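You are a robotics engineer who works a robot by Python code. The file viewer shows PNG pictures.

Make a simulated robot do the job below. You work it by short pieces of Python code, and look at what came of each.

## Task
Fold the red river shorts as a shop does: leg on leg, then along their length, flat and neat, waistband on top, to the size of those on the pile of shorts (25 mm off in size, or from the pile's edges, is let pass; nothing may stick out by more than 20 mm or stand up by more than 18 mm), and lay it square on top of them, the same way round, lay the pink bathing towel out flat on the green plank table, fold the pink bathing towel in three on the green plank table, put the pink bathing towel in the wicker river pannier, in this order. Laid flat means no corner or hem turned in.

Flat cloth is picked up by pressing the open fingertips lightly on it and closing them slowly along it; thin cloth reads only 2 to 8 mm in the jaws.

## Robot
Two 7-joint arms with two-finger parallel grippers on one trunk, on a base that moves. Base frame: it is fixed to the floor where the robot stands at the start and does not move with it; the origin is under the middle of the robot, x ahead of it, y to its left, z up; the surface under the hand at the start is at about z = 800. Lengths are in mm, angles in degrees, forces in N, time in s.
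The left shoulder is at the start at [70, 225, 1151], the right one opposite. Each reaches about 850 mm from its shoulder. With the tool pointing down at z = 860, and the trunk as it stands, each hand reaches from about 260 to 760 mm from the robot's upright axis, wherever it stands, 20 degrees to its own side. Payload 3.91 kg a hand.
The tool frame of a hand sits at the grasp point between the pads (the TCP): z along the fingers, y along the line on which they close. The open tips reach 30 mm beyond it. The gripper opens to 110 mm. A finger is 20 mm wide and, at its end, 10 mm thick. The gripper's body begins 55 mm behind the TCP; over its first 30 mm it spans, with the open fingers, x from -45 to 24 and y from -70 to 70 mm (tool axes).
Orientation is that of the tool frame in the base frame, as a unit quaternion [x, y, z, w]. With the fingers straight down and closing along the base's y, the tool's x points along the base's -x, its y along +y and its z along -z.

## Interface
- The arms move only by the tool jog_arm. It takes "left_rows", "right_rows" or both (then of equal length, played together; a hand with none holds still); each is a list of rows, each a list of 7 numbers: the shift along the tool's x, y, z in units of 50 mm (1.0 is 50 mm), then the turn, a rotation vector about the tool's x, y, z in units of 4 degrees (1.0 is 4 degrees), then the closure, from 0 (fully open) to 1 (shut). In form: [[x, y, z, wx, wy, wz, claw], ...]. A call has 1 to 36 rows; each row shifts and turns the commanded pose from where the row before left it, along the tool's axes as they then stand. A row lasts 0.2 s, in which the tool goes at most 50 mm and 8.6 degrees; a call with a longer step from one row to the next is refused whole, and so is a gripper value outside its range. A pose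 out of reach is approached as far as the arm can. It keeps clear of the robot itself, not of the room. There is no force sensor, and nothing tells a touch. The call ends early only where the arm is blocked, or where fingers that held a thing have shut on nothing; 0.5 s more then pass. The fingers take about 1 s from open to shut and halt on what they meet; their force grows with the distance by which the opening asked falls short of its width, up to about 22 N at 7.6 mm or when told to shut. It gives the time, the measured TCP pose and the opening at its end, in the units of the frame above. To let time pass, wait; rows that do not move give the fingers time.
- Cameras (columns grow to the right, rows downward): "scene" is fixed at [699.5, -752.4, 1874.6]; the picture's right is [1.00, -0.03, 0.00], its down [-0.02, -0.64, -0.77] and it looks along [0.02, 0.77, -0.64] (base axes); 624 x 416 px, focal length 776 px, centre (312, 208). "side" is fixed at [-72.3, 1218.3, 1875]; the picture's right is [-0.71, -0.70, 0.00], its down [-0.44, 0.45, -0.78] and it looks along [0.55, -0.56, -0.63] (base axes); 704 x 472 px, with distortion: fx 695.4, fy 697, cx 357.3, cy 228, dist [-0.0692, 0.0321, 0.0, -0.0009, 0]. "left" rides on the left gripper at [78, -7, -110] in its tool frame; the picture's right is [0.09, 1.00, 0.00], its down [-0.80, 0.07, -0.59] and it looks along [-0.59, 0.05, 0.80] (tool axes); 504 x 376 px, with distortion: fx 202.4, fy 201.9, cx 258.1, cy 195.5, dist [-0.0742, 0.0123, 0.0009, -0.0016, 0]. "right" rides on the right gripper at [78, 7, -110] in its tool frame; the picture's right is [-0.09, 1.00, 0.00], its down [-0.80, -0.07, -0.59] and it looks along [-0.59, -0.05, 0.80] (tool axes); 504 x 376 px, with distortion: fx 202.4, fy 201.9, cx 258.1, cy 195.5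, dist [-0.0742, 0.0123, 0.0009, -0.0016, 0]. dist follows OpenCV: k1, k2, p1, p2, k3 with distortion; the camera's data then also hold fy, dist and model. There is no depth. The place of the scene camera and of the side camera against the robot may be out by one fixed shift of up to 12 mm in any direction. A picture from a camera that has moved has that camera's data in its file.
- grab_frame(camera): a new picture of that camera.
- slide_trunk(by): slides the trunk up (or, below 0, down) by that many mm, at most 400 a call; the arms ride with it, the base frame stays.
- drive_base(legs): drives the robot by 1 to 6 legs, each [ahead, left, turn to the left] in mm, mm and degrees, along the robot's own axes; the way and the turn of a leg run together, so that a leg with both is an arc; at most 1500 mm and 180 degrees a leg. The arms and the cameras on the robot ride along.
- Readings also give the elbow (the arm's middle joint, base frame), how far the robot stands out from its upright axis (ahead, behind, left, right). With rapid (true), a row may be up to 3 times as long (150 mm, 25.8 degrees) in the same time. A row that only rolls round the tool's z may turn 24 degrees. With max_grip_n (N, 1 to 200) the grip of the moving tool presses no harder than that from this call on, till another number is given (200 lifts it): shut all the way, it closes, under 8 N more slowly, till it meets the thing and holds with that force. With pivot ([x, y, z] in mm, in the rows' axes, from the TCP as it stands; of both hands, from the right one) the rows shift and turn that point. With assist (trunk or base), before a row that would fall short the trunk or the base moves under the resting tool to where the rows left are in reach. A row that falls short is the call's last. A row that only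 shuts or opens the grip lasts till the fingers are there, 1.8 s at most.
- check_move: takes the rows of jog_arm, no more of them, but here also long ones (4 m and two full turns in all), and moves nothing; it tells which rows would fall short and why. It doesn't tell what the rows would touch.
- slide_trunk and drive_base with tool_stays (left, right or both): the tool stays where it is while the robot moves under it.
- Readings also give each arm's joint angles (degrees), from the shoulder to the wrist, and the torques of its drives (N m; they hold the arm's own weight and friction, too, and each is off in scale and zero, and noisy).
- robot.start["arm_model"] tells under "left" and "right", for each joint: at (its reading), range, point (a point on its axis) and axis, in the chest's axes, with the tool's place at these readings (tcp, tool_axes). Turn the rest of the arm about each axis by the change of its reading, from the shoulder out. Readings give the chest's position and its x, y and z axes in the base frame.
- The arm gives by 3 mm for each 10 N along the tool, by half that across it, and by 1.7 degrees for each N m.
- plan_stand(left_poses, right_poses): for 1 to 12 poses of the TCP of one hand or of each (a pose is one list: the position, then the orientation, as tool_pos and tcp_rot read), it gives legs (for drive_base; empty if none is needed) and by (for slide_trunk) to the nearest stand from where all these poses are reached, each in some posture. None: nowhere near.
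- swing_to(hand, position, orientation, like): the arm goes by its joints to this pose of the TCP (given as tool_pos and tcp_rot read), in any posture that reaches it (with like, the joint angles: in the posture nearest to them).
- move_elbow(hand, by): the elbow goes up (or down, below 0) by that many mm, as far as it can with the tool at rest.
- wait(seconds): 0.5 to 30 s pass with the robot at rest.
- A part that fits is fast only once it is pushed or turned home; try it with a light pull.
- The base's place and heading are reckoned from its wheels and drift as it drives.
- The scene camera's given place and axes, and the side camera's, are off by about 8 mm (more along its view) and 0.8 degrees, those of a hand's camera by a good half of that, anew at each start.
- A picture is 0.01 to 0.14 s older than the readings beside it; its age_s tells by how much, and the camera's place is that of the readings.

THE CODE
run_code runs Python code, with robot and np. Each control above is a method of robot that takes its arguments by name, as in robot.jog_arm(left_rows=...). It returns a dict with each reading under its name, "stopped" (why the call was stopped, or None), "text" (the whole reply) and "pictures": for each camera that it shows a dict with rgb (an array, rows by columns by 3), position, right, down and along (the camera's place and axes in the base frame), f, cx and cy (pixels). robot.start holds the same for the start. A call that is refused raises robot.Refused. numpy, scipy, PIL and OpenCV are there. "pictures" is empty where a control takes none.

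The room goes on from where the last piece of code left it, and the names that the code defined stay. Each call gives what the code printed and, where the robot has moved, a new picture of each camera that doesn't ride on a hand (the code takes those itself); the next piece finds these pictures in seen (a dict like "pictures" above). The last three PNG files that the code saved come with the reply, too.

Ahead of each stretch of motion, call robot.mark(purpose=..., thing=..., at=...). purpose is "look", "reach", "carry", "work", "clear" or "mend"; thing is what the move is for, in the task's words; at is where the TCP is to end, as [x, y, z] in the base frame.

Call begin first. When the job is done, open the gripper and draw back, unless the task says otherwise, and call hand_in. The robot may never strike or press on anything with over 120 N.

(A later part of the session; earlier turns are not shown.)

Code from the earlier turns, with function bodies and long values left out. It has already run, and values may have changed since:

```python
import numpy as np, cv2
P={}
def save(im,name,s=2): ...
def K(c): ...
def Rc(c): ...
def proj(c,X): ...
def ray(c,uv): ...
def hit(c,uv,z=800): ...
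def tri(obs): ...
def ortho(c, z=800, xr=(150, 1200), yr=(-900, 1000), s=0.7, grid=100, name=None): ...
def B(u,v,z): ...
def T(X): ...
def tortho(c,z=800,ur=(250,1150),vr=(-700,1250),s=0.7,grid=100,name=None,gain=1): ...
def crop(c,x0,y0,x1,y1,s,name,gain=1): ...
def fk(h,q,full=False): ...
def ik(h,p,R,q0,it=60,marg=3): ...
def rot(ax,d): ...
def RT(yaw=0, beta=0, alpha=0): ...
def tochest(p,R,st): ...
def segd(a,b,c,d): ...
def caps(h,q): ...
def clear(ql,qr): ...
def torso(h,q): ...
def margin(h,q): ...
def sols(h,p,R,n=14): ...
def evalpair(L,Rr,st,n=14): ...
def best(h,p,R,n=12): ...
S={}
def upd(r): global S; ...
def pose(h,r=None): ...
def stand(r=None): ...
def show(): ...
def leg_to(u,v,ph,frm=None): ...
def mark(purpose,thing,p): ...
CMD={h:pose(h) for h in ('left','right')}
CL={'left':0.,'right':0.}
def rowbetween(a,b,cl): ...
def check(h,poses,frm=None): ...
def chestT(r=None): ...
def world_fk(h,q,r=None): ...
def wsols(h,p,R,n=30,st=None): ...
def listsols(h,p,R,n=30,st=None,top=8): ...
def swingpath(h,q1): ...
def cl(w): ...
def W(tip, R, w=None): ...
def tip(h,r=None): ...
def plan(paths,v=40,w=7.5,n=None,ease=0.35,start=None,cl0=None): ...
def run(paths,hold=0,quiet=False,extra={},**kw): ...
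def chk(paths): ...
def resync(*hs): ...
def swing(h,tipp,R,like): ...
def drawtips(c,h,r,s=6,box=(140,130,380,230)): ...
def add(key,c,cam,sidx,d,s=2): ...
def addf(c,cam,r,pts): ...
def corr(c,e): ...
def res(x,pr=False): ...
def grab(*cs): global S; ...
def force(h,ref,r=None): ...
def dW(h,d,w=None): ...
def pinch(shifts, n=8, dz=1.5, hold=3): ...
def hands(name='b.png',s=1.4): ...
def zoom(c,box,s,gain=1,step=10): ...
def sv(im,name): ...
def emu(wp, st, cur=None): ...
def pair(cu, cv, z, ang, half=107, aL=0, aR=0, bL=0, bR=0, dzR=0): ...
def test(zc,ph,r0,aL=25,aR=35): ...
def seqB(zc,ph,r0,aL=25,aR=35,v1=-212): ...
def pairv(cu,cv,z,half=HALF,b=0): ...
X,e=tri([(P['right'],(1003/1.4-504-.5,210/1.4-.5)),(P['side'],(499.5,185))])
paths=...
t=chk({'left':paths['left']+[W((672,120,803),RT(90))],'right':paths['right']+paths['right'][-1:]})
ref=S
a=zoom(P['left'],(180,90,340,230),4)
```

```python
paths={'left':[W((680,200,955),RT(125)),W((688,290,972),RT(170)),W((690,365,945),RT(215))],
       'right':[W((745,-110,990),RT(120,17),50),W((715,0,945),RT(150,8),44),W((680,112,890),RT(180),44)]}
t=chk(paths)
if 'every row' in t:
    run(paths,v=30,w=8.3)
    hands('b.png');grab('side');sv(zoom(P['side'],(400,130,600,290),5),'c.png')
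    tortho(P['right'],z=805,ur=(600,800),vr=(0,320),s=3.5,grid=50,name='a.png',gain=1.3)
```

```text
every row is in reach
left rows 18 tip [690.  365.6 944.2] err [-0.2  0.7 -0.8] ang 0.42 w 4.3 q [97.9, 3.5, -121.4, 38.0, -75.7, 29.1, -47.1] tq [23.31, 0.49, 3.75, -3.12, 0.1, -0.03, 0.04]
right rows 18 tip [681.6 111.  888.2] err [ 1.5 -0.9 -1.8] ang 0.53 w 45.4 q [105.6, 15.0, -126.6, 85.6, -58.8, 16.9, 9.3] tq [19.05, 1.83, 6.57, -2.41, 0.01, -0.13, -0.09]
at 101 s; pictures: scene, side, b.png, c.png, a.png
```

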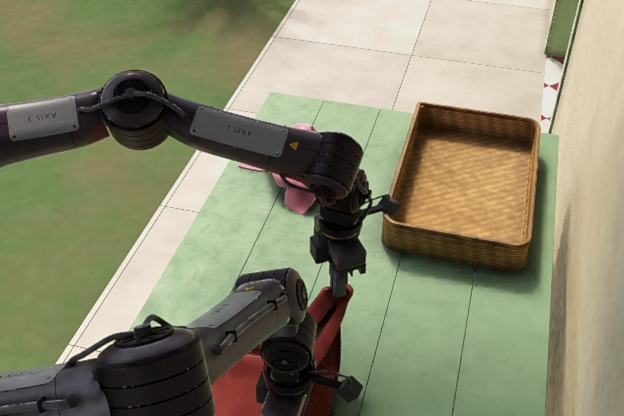

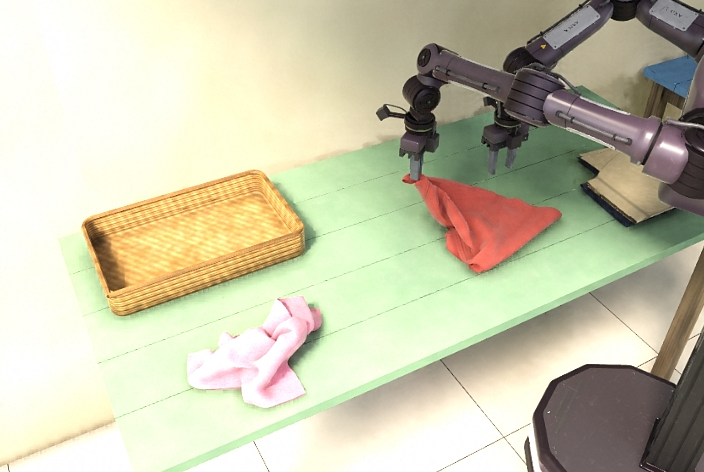

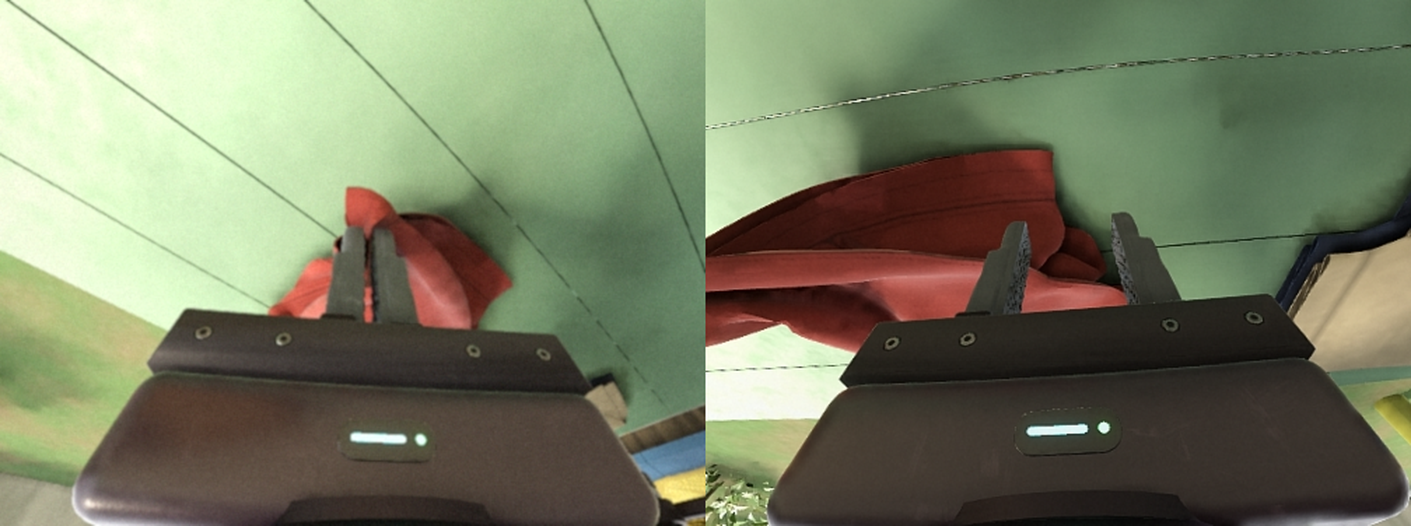

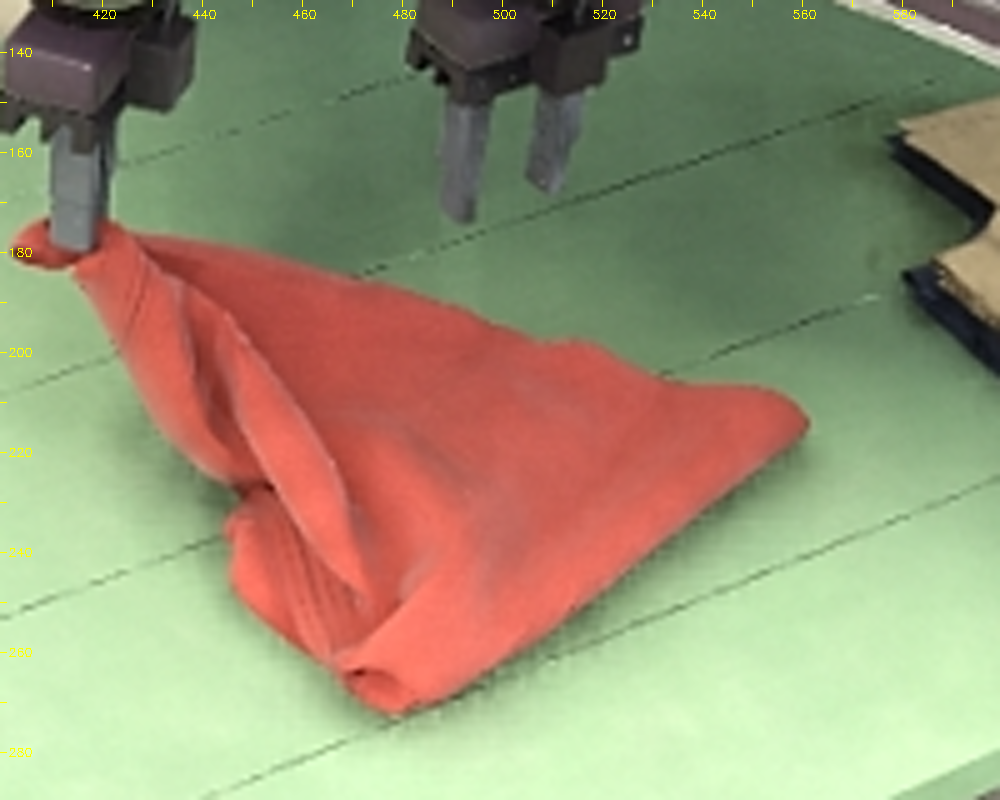

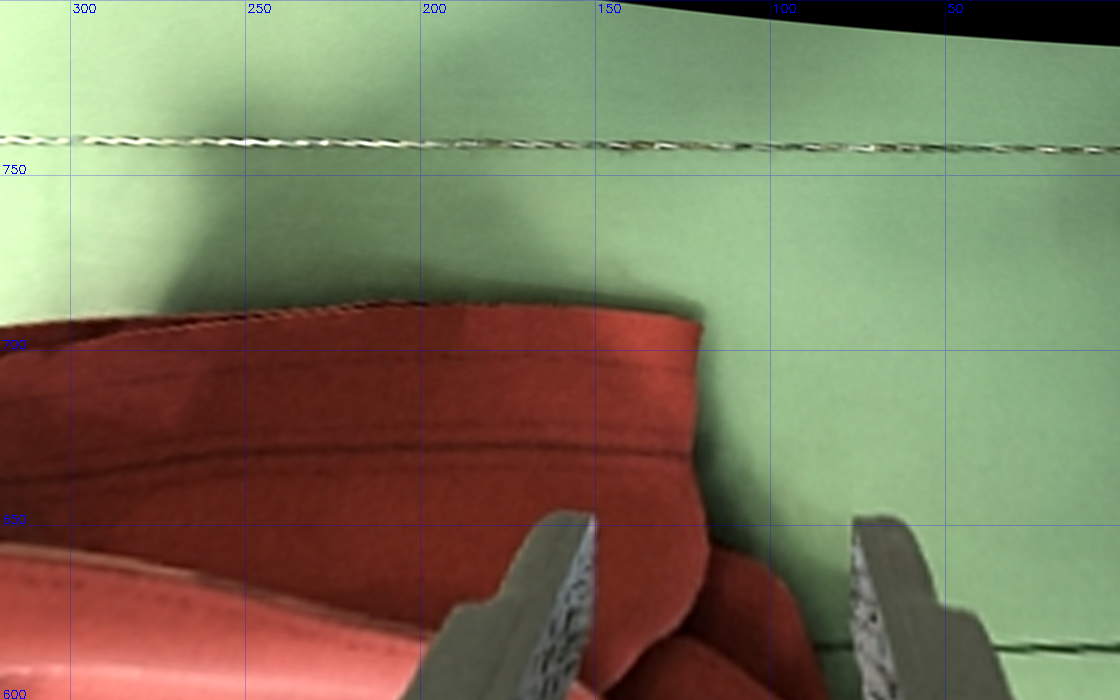

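```python
resync()
ref=S
run({'right':[W((686,146,845),RT(177),42),W((686,147,800.5),RT(177),42)]},v=18)
print(force('right',ref))
pinch({'right':(0,12,0)},n=7,dz=0)
hands('b.png')
sv(np.hstack([zoom(P['left'],(190,100,340,230),4),zoom(P['right'],(185,100,335,230),4,1.5)]),'a.png')
```

```text
right rows 8 tip [686.4 148.  803.2] err [0.3 1.  2.7] ang 0.47 w 42.2 q [91.6, 6.1, -126.8, 67.6, -55.7, 14.1, 6.6] tq [16.17, 0.82, 4.59, -2.54, 0.09, -0.22, -0.07]
[-1.1 -1.5  8.2]
right tip [687.2 159.  803.4] err [ 1.  -0.1  2.9] w 8.5
at 105 s; pictures: scene, side, b.png, a.png
```

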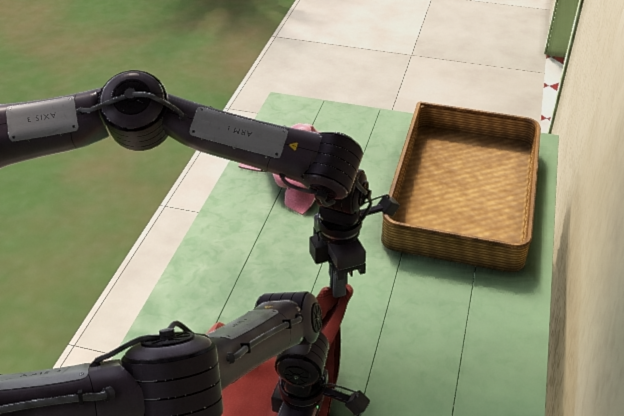

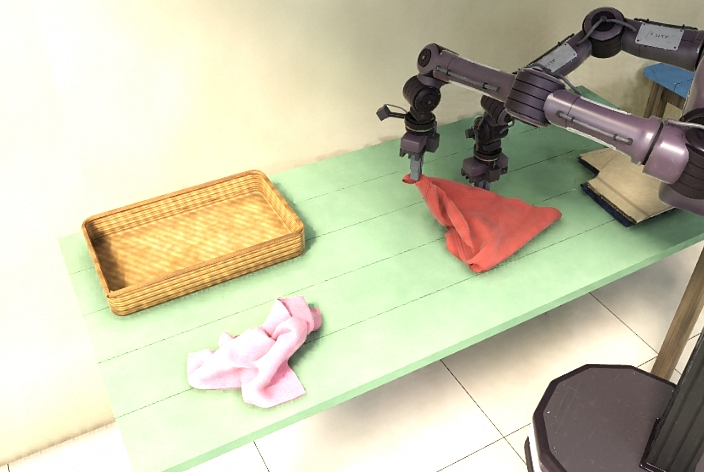

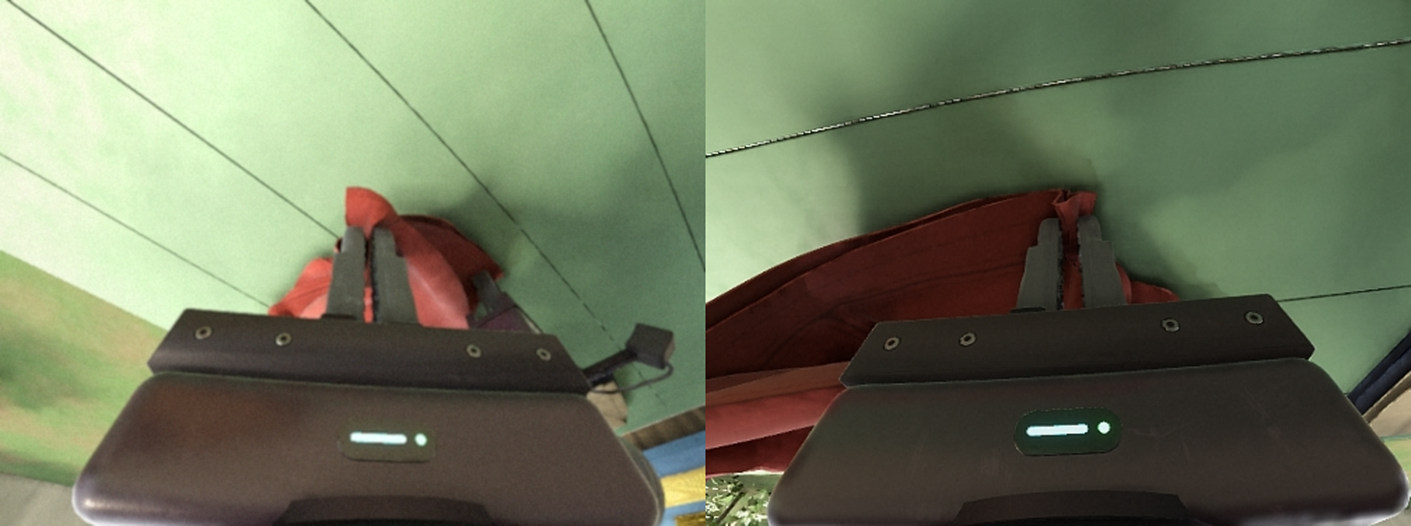

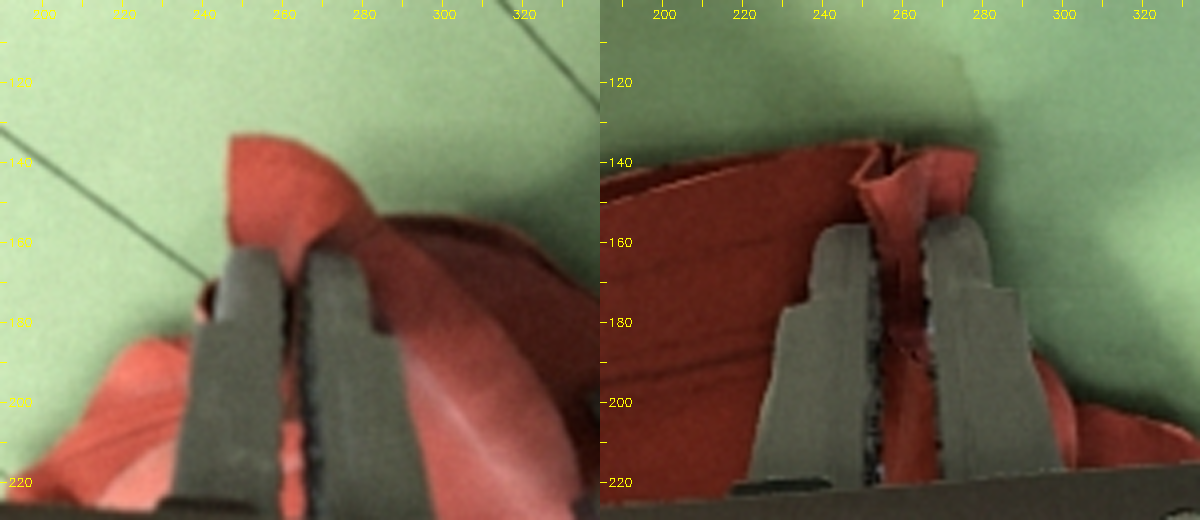

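```python
def waist(cu,cv,z,h=180,half=155,bL=0,aL=0,bR=0,aR=0):
    Rz=rot('z',h-180);d=Rz@np.array([half,0,0.]);c=np.array([cu,cv,z],float)
    return W(c+d,Rz@RT(180,bL,aL)),W(c-d,Rz@RT(90,bR,aR))
A=stand()
def back(pr,st,cur):  # pair given for stand st -> the same arm pose at stand cur
    return emu(pr[0],st,cur),emu(pr[1],st,cur)
def testlay(zc,u0,ph,r1,r2,bL=30,bR=15):
    Bs=(u0,540-r1,ph,zc)
    prs=[(A,waist(670,250,1000,h=262,bL=5)),(Bs,waist(625,540,1295,bL=bL+10,bR=bR+10)),(Bs,waist(625,540+r2-r1,1040,bL=bL,bR=bR)),(Bs,waist(625,540+r2-r1,822,bL=bL,bR=0))]
    print('--',zc,u0,ph,r1,r2,end=' ');chk({'left':[emu(p[0],s) for s,p in prs],'right':[emu(p[1],s) for s,p in prs]})
for a in [(1330,130,-25,-170,-290),(1380,130,-25,-170,-290),(1330,150,-15,-130,-270),(1330,150,-35,-220,-360),(1380,170,-35,-220,-360),(1290,150,-30,-200,-330)]: testlay(*a)
```

```text
-- 1330 130 -25 -170 -290 left hand would fall short: row 4 (row 4: the arm would meet the robot's body; short by 143.0 mm and 0.0 degrees; the last pose is in reach with the trunk moved by -250.0 mm; with assist the robot looks for a place from which the rows are in reach)
-- 1380 130 -25 -170 -290 left hand would fall short: row 4 (row 4: the arm would meet the robot's body; short by 195.0 mm and 0.0 degrees; the last pose is in reach with the trunk moved by -300.0 mm; with assist the robot looks for a place from which the rows are in reach)
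-- 1330 150 -15 -130 -270 left hand would fall short: row 3, 4 (row 3: the arm would meet the robot's body; short by 48.0 mm and 2.0 degrees; the last pose is in reach with the trunk moved by -250.0 mm; with assist the robot looks for a place from which the rows are in reach)
-- 1330 150 -35 -220 -360 left hand would fall short: row 4 (row 4: the arm would meet the robot's body; short by 151.0 mm and 0.0 degrees; the last pose is in reach with the trunk moved by -50.0 mm; with assist the robot looks for a place from which the rows are in reach)
-- 1380 170 -35 -220 -360 left hand would fall short: row 4 (row 4: the arm would meet the robot's body; short by 172.0 mm and 0.0 degrees; the last pose is in reach with the trunk moved by -250.0 mm; with assist the robot looks for a place from which the rows are in reach)
-- 1290 150 -30 -200 -330 left hand would fall short: row 4 (row 4: the arm would meet the robot's body; short by 109.0 mm and 0.0 degrees; the last pose is in reach with the trunk moved by -200.0 mm; with assist the robot looks for a place from which the rows are in reach)
at 105 s; pictures: scene, side
```

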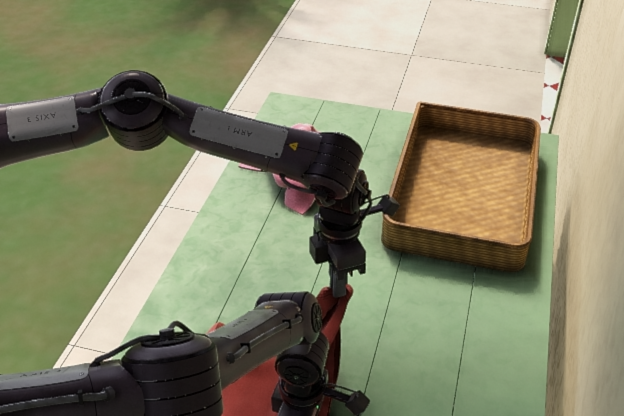

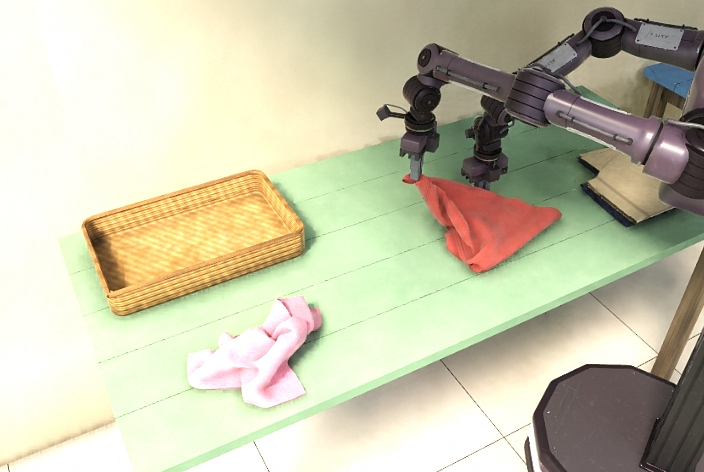

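```python
def testlay(zc,u0,ph,r1,r2,bL=30,bR=15,zc2=None):
    Bs=(u0,540-r1,ph,zc);B2=(u0,540-r1,ph,zc2 or zc)
    prs=[(A,waist(670,250,1000,h=262,bL=5)),(Bs,waist(625,540,1295,bL=bL+10,bR=bR+10)),(Bs,waist(625,540+r2-r1,1040,bL=bL,bR=bR)),(B2,waist(625,540+r2-r1,822,bL=bL,bR=0))]
    print('--',zc,u0,ph,r1,r2,zc2,end=' ');chk({'left':[emu(p[0],s) for s,p in prs],'right':[emu(p[1],s) for s,p in prs]})
for a in [(1251,170,-35,-200,-320),(1251,170,-40,-220,-350),(1251,170,-30,-160,-280),(1251,190,-45,-240,-390),(1251,190,-45,-240,-390,20),(1330,170,-35,-200,-340,30,15,1130),(1251,170,-35,-200,-340,30,15,1130)]: testlay(*a)
```

```text
-- 1251 170 -35 -200 -320 None every row is in reach
-- 1251 170 -40 -220 -350 None every row is in reach
-- 1251 170 -30 -160 -280 None every row is in reach
-- 1251 190 -45 -240 -390 None every row is in reach
-- 1251 190 -45 -240 -390 None every row is in reach
-- 1330 170 -35 -200 -340 1130 every row is in reach
-- 1251 170 -35 -200 -340 1130 every row is in reach
at 105 s; pictures: scene, side
```

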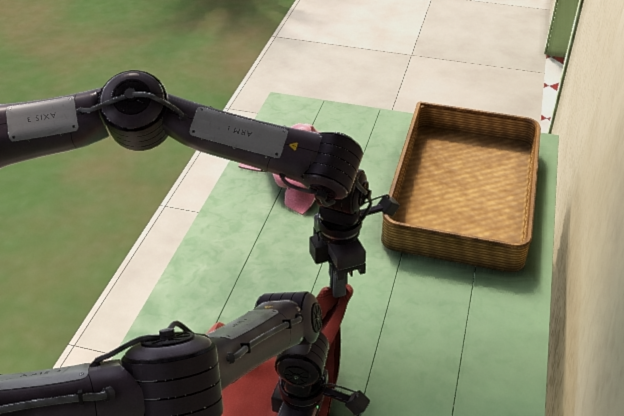

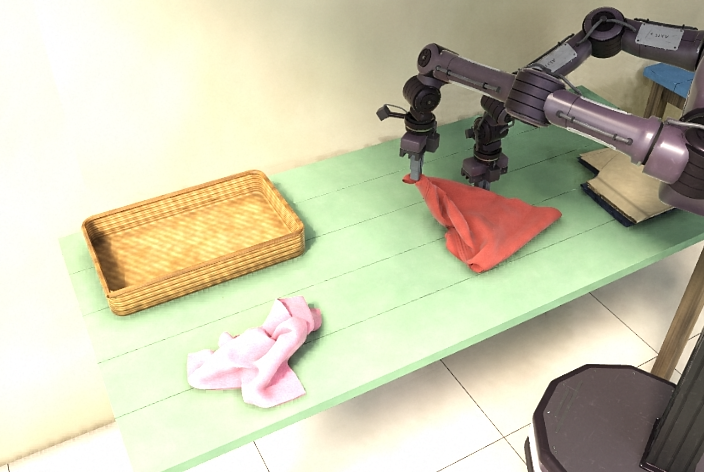

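```python
Bs=(170,730,-40,A[3])
hi=back(waist(625,520,1300,bL=38,bR=22),Bs,A)
mid=waist(665,255,1010,h=262,half=150,bL=5)
paths={'left':[W((688,375,975),RT(230)),mid[0],hi[0]],'right':[W((684,140,870),RT(176)),mid[1],hi[1]]}
t=chk(paths)
if 'every row' in t:
    mark('mend','red river shorts',(470,0,850))
    run(paths,v=28)
    hands('b.png')
```

```text
every row is in reach
left rows 22 tip [ 595.6  427.6 1298.8] err [-1.7 -1.9 -1. ] ang 0.44 w 4.2 q [153.1, 13.0, -135.3, 81.7, -80.8, 24.6, -1.4] tq [15.67, 1.66, 2.7, -6.68, 0.16, -1.64, 0.03]
right rows 22 tip [ 485.1  139.8 1299.4] err [ 0.3 -1.2 -0.6] ang 0.36 w 5.1 q [151.6, 23.1, -90.9, 108.0, -74.3, 43.5, 58.2] tq [9.29, 4.08, 5.66, -6.3, -0.02, 0.23, 0.03]
at 110 s; pictures: scene, side, b.png
```

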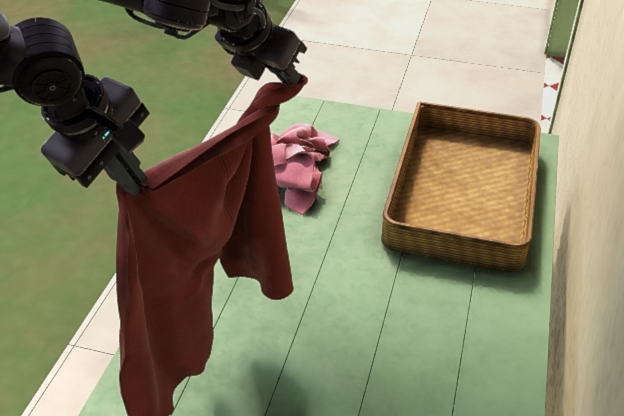

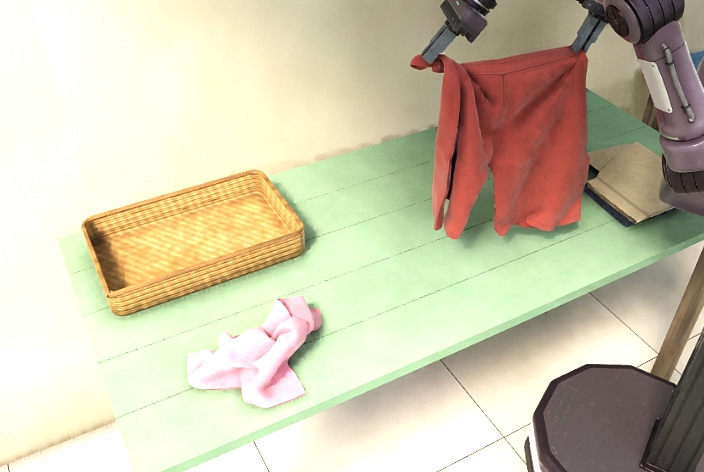

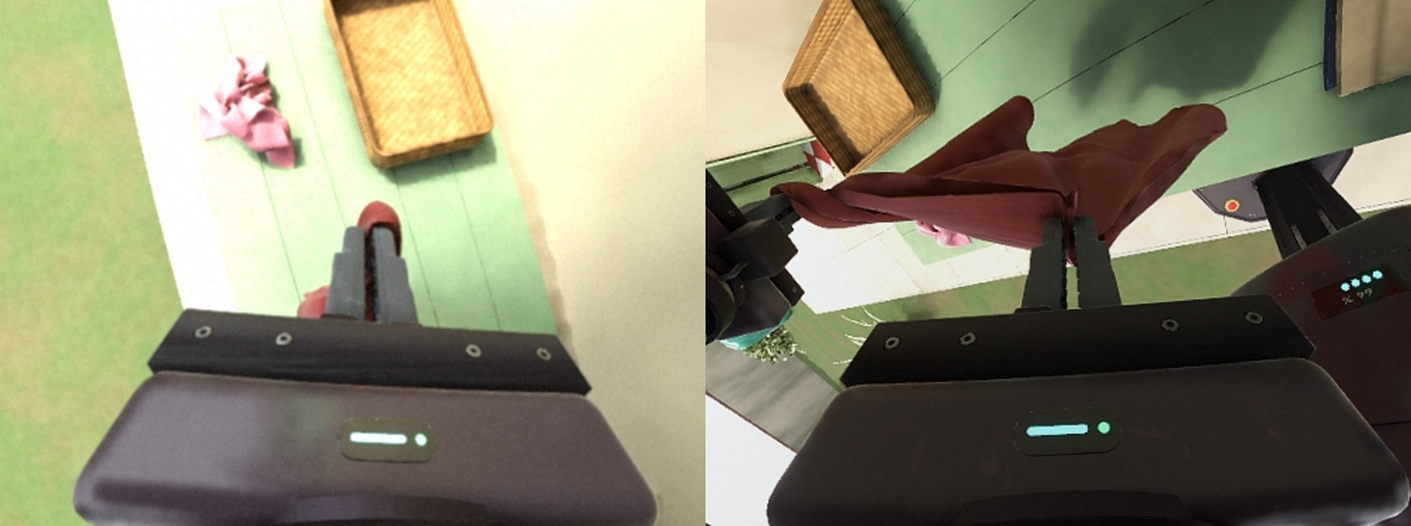

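```python
grab('side','scene')
sv(zoom(P['side'],(400,20,610,250),4.5),'a.png')
sv(zoom(P['scene'],(170,50,330,230),6,2.0),'b.png')
sv(zoom(P['right'],(20,90,220,190),6,2.0),'c.png')
```

```text
at 114 s; pictures: a.png, b.png, c.png
```

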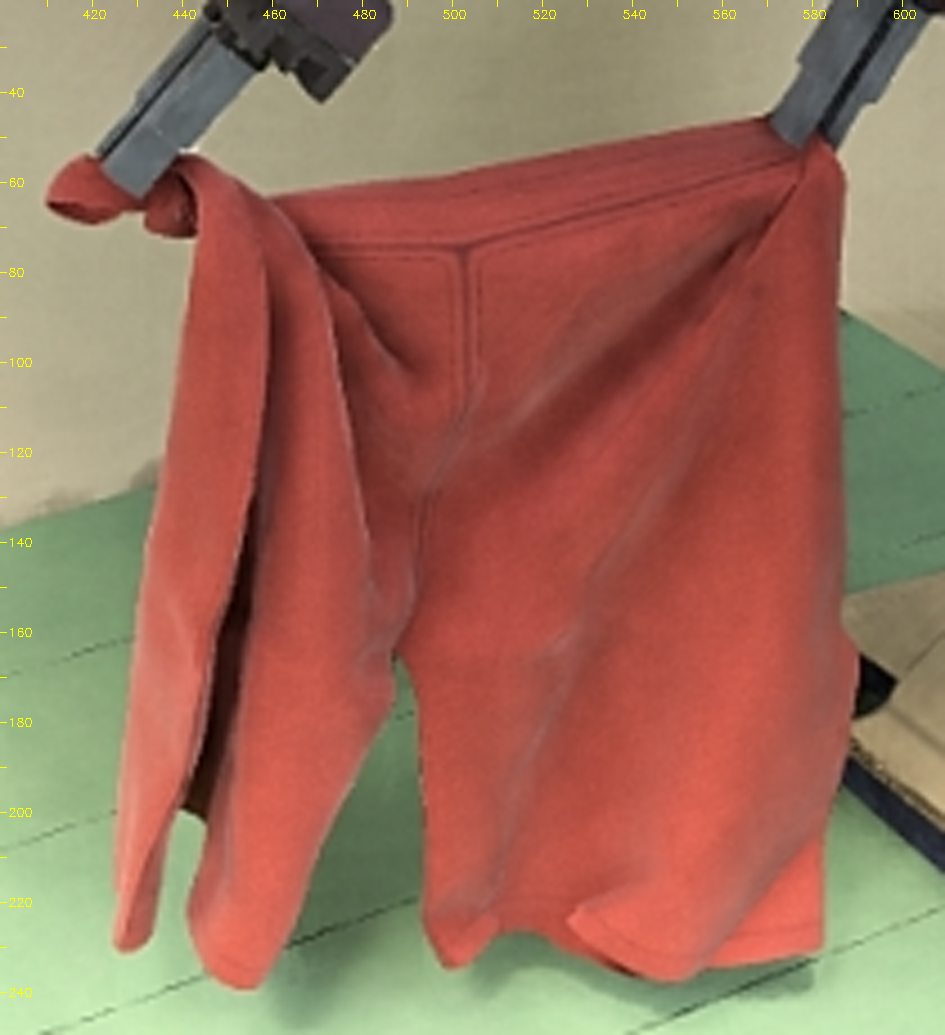

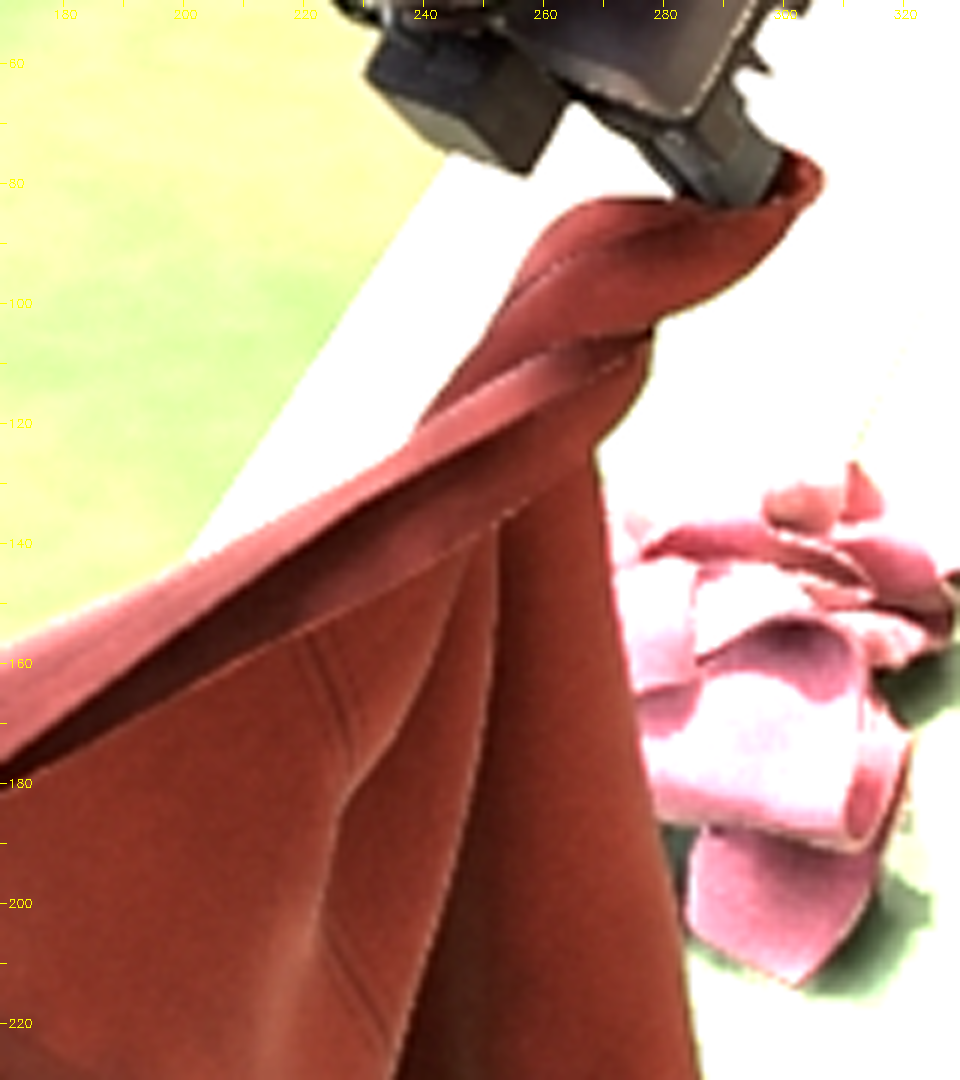

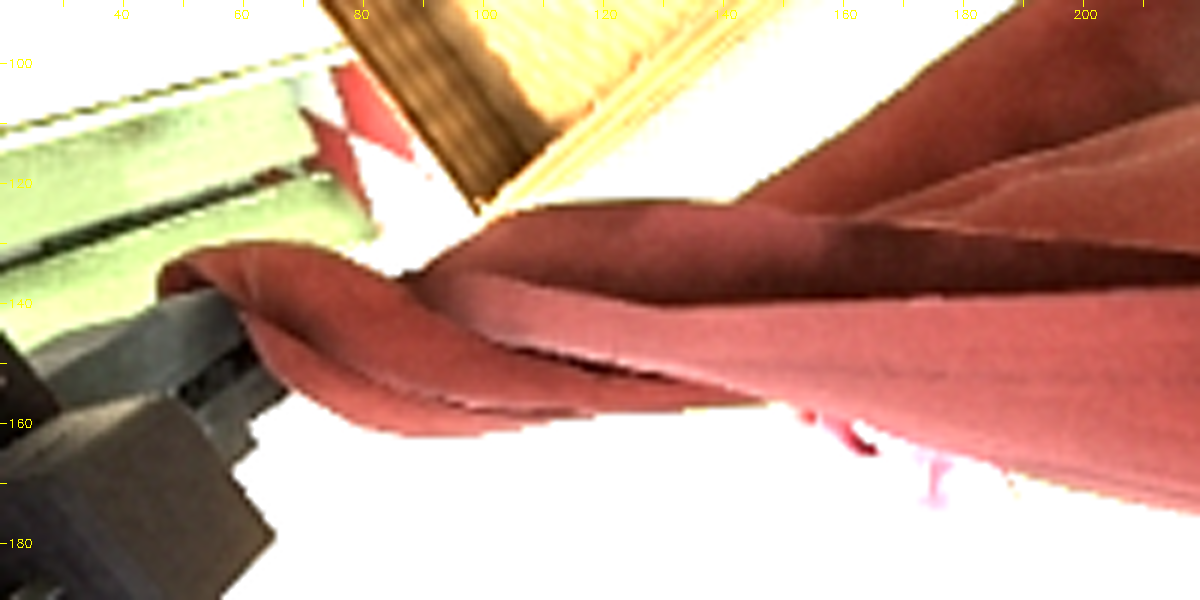

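```python
pL,RL=CMD['left']
Rm=rot('z',55)@RT(180,20)
paths={'left':[W((575,375,1130),rot('z',62)@RT(180,30)),W((555,300,1045),Rm)]}
ret=[W((556,302,1050),Rm,70),W((585,400,1090),Rm,70)]
t=chk({'left':paths['left']+ret})
if 'every row' in t:
    run(paths,v=30)
    run({'left':ret[:1]},n=4,ease=0,quiet=True)
    run({'left':ret[1:]},v=30,hold=2)
    hands('b.png');grab('side','scene')
    sv(zoom(P['side'],(420,20,640,270),4),'a.png')
    sv(zoom(P['scene'],(60,130,330,416),3.5,1.8),'c.png')
```

```text
every row is in reach
left rows 12 tip [ 553.2  299.1 1046.8] err [-1.8 -0.9  1.8] ang 0.34 w 4.0 q [135.3, 21.9, -128.6, 113.5, -64.3, 12.1, 20.5] tq [12.85, 0.99, 4.14, -3.71, -0.49, -0.57, -0.05]
left rows 8 tip [ 584.6  399.8 1089.8] err [-0.3 -0.2 -0.2] ang 0.14 w 70.2 q [134.5, 28.7, -130.7, 97.5, -68.5, 15.5, -1.6] tq [16.83, -1.55, 6.15, -3.92, 0.08, -0.42, 0.11]
at 124 s; pictures: scene, side, b.png, a.png, c.png
```

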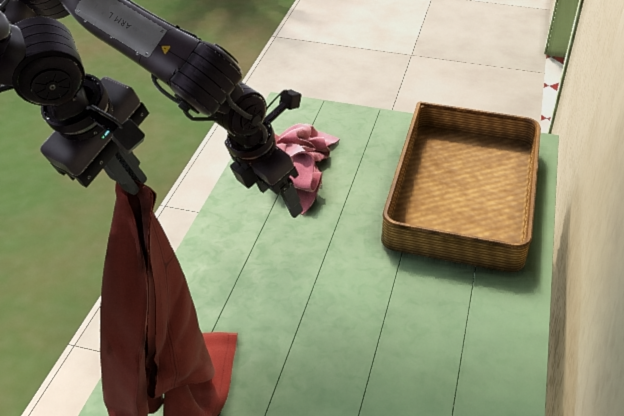

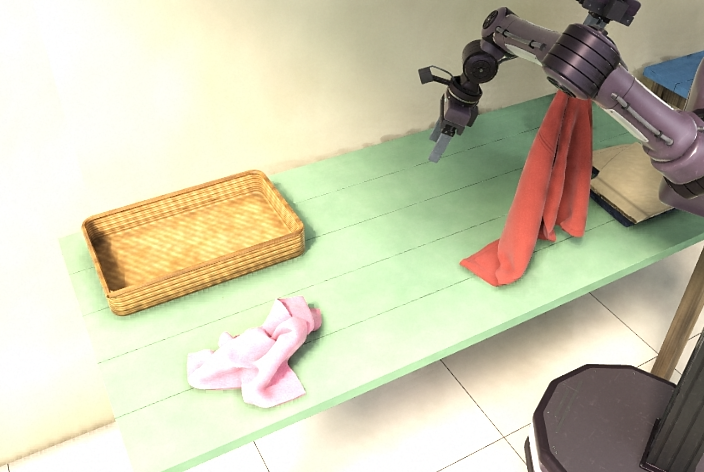

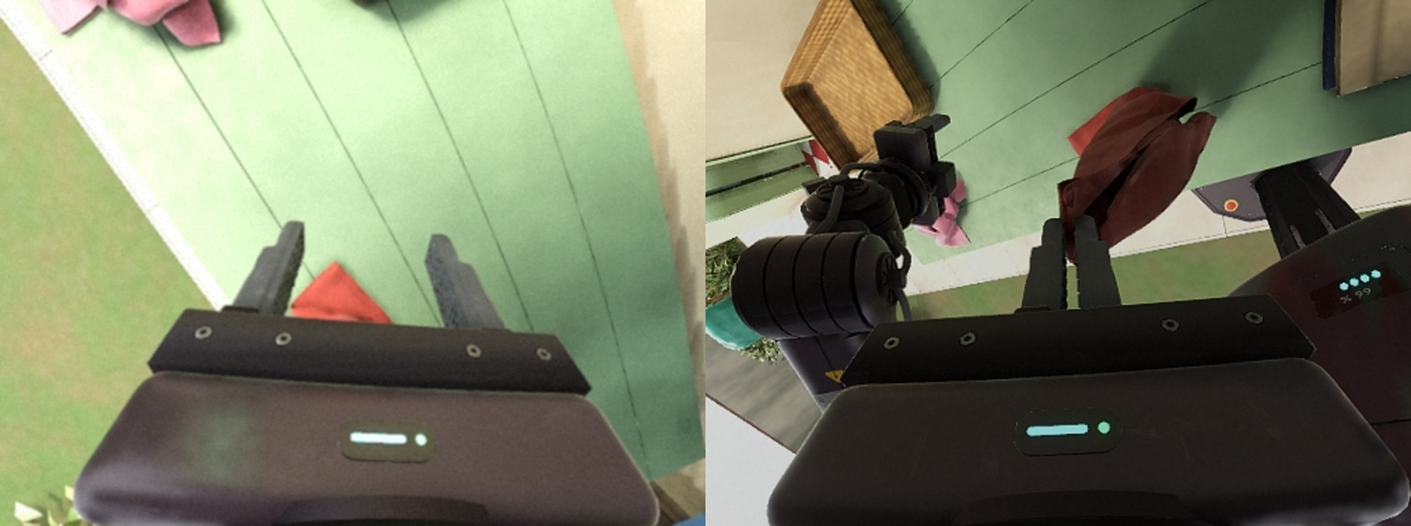

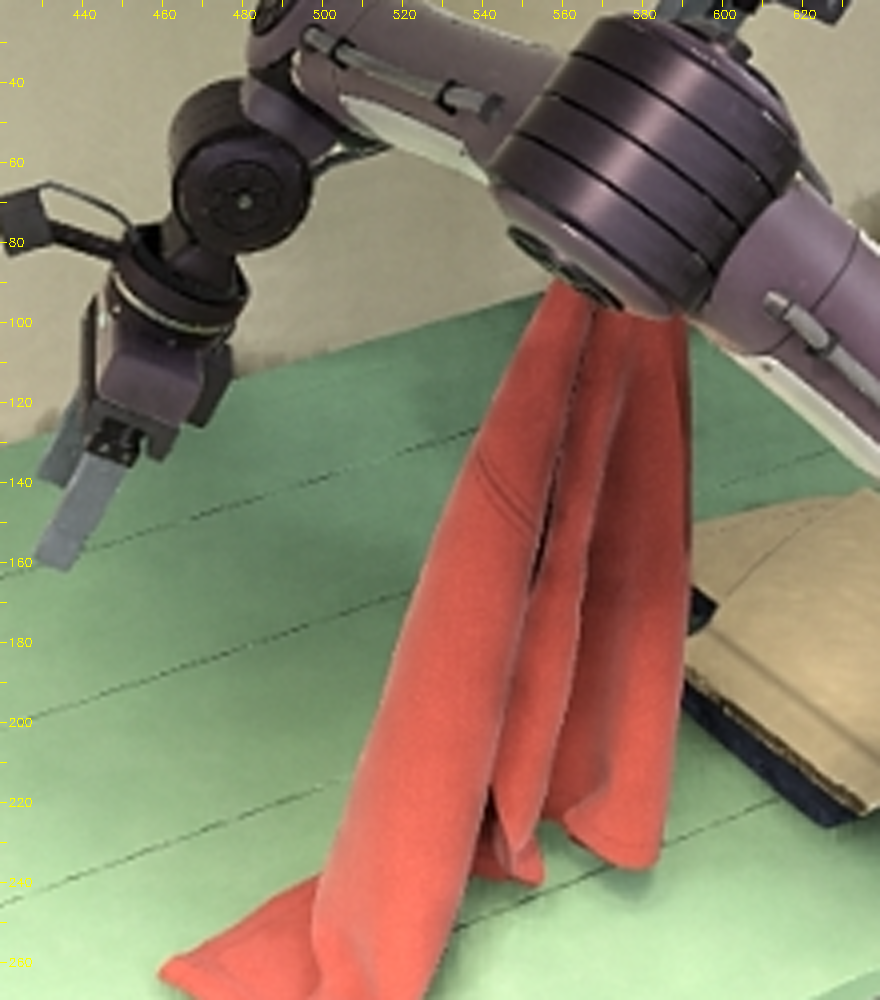

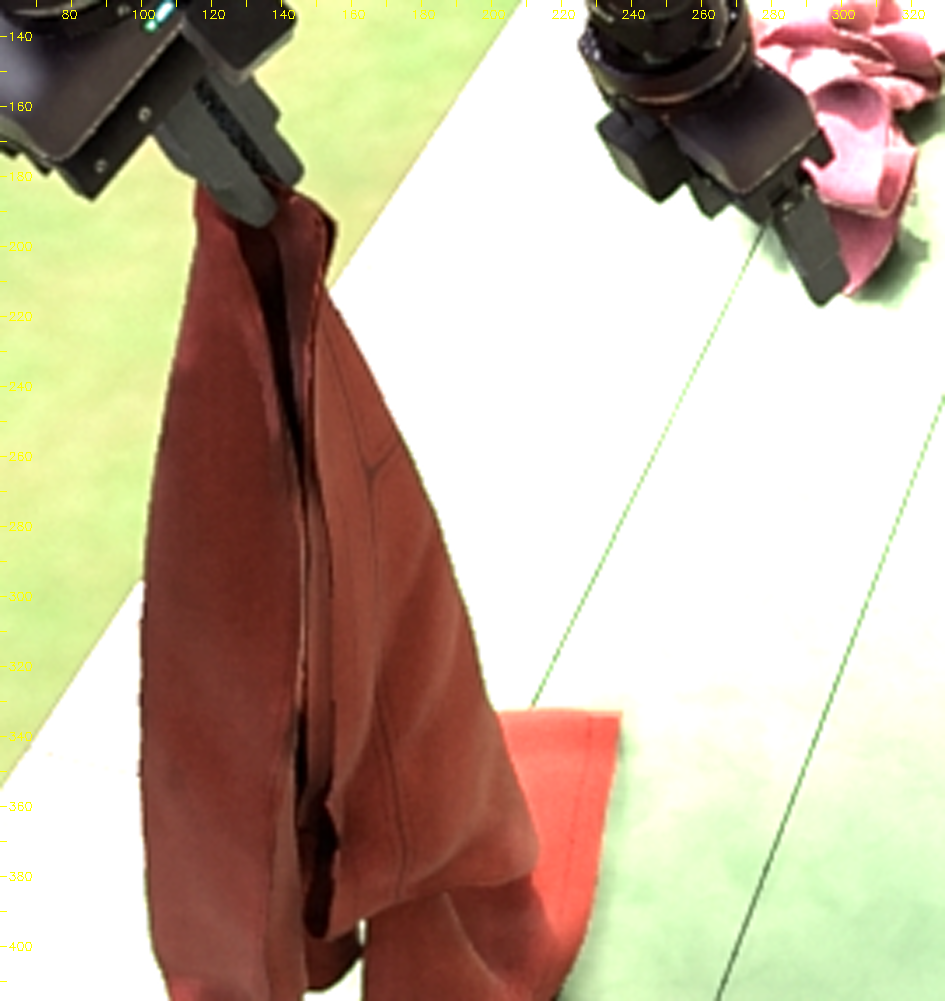

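```python
sv(zoom(P['right'],(240,40,390,200),6,1.9),'a.png')
sv(zoom(P['scene'],(110,320,230,416),8,2.0),'b.png')
v=ray(P['scene'],(152,396))
for z in (900,930,960,990):
    X=hit(P['scene'],(152,396),z);print(np.round(T(X)),np.round(proj(P['right'],X),1),np.round(proj(P['side'],X),1))
```

```text
[467. 111. 900.] [338.8  86.5] [557.5 211.1]
[480.  91. 930.] [345.8  79. ] [562.5 195.4]
[492.  72. 960.] [354.1  70. ] [567.6 179.7]
[505.  52. 990.] [364.1  59.2] [572.6 164. ]
at 124 s; pictures: a.png, b.png
```

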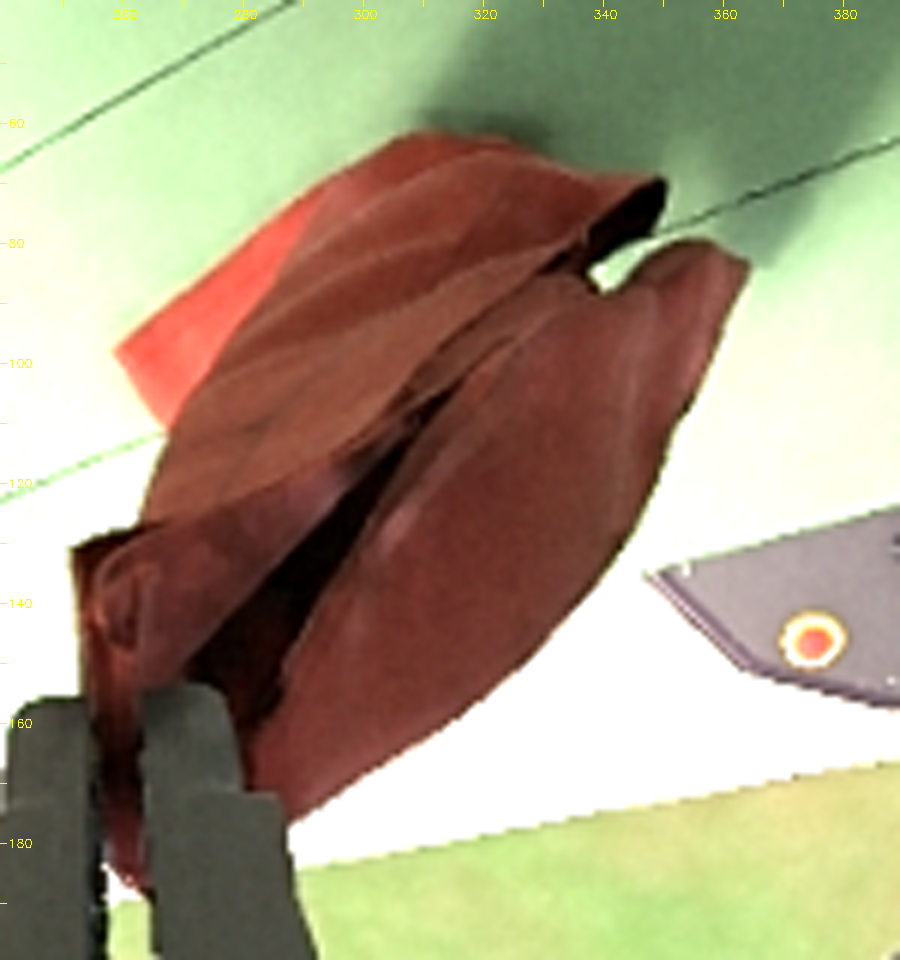

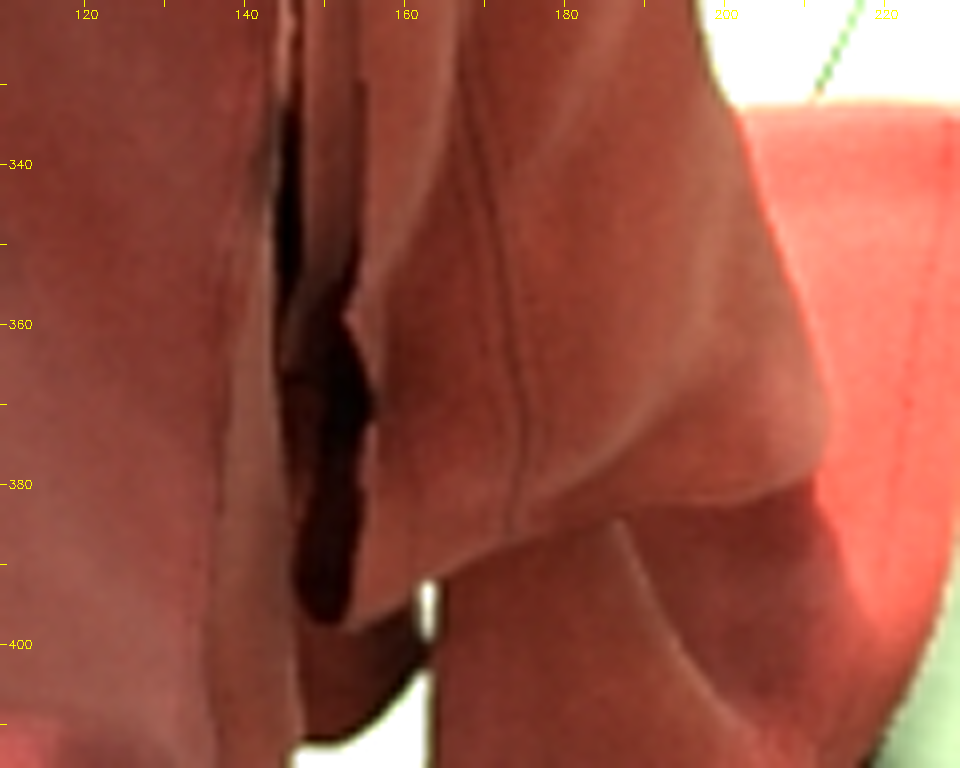

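```python
upd(robot.slide_trunk(by=185));resync()
def roll(h,deg,step=12):
    n=int(np.ceil(abs(deg)/step))+2
    wts=np.ones(n);wts[0]=wts[-1]=0.35;wts[1]=wts[-2]=0.75;wts*=deg/wts.sum()
    upd(robot.jog_arm(**{h+'_rows':[[0,0,0,0,0,float(x/4),CL[h]] for x in wts]}));resync(h)
roll('right',-210)
upd(robot.wait(seconds=1.5));show()
hands('b.png');grab('side','scene')
sv(zoom(P['side'],(420,0,680,270),3.5),'a.png')
sv(zoom(P['scene'],(40,40,330,416),2.6,1.8),'c.png')
```

```text
t 133.8 stand [ 180.1  -62.3   28.7 1435.8]
left [ 579.1  391.8 1302.6] z [ 0.19  0.28 -0.94] x [0.54 0.77 0.34] w 70.2 q [134.6, 28.6, -130.9, 97.7, -68.2, 15.4, -1.4] elb [ 249.  381. 1616.]
right [ 480.1  129.3 1512.6] z [ 0.13  0.35 -0.93] x [-0.98 -0.12 -0.18] w 4.5 q [158.6, 23.3, -98.7, 109.5, -65.1, 47.7, -148.3] elb [ 489. -263. 1699.]
at 134 s; pictures: scene, side, b.png, a.png, c.png
```

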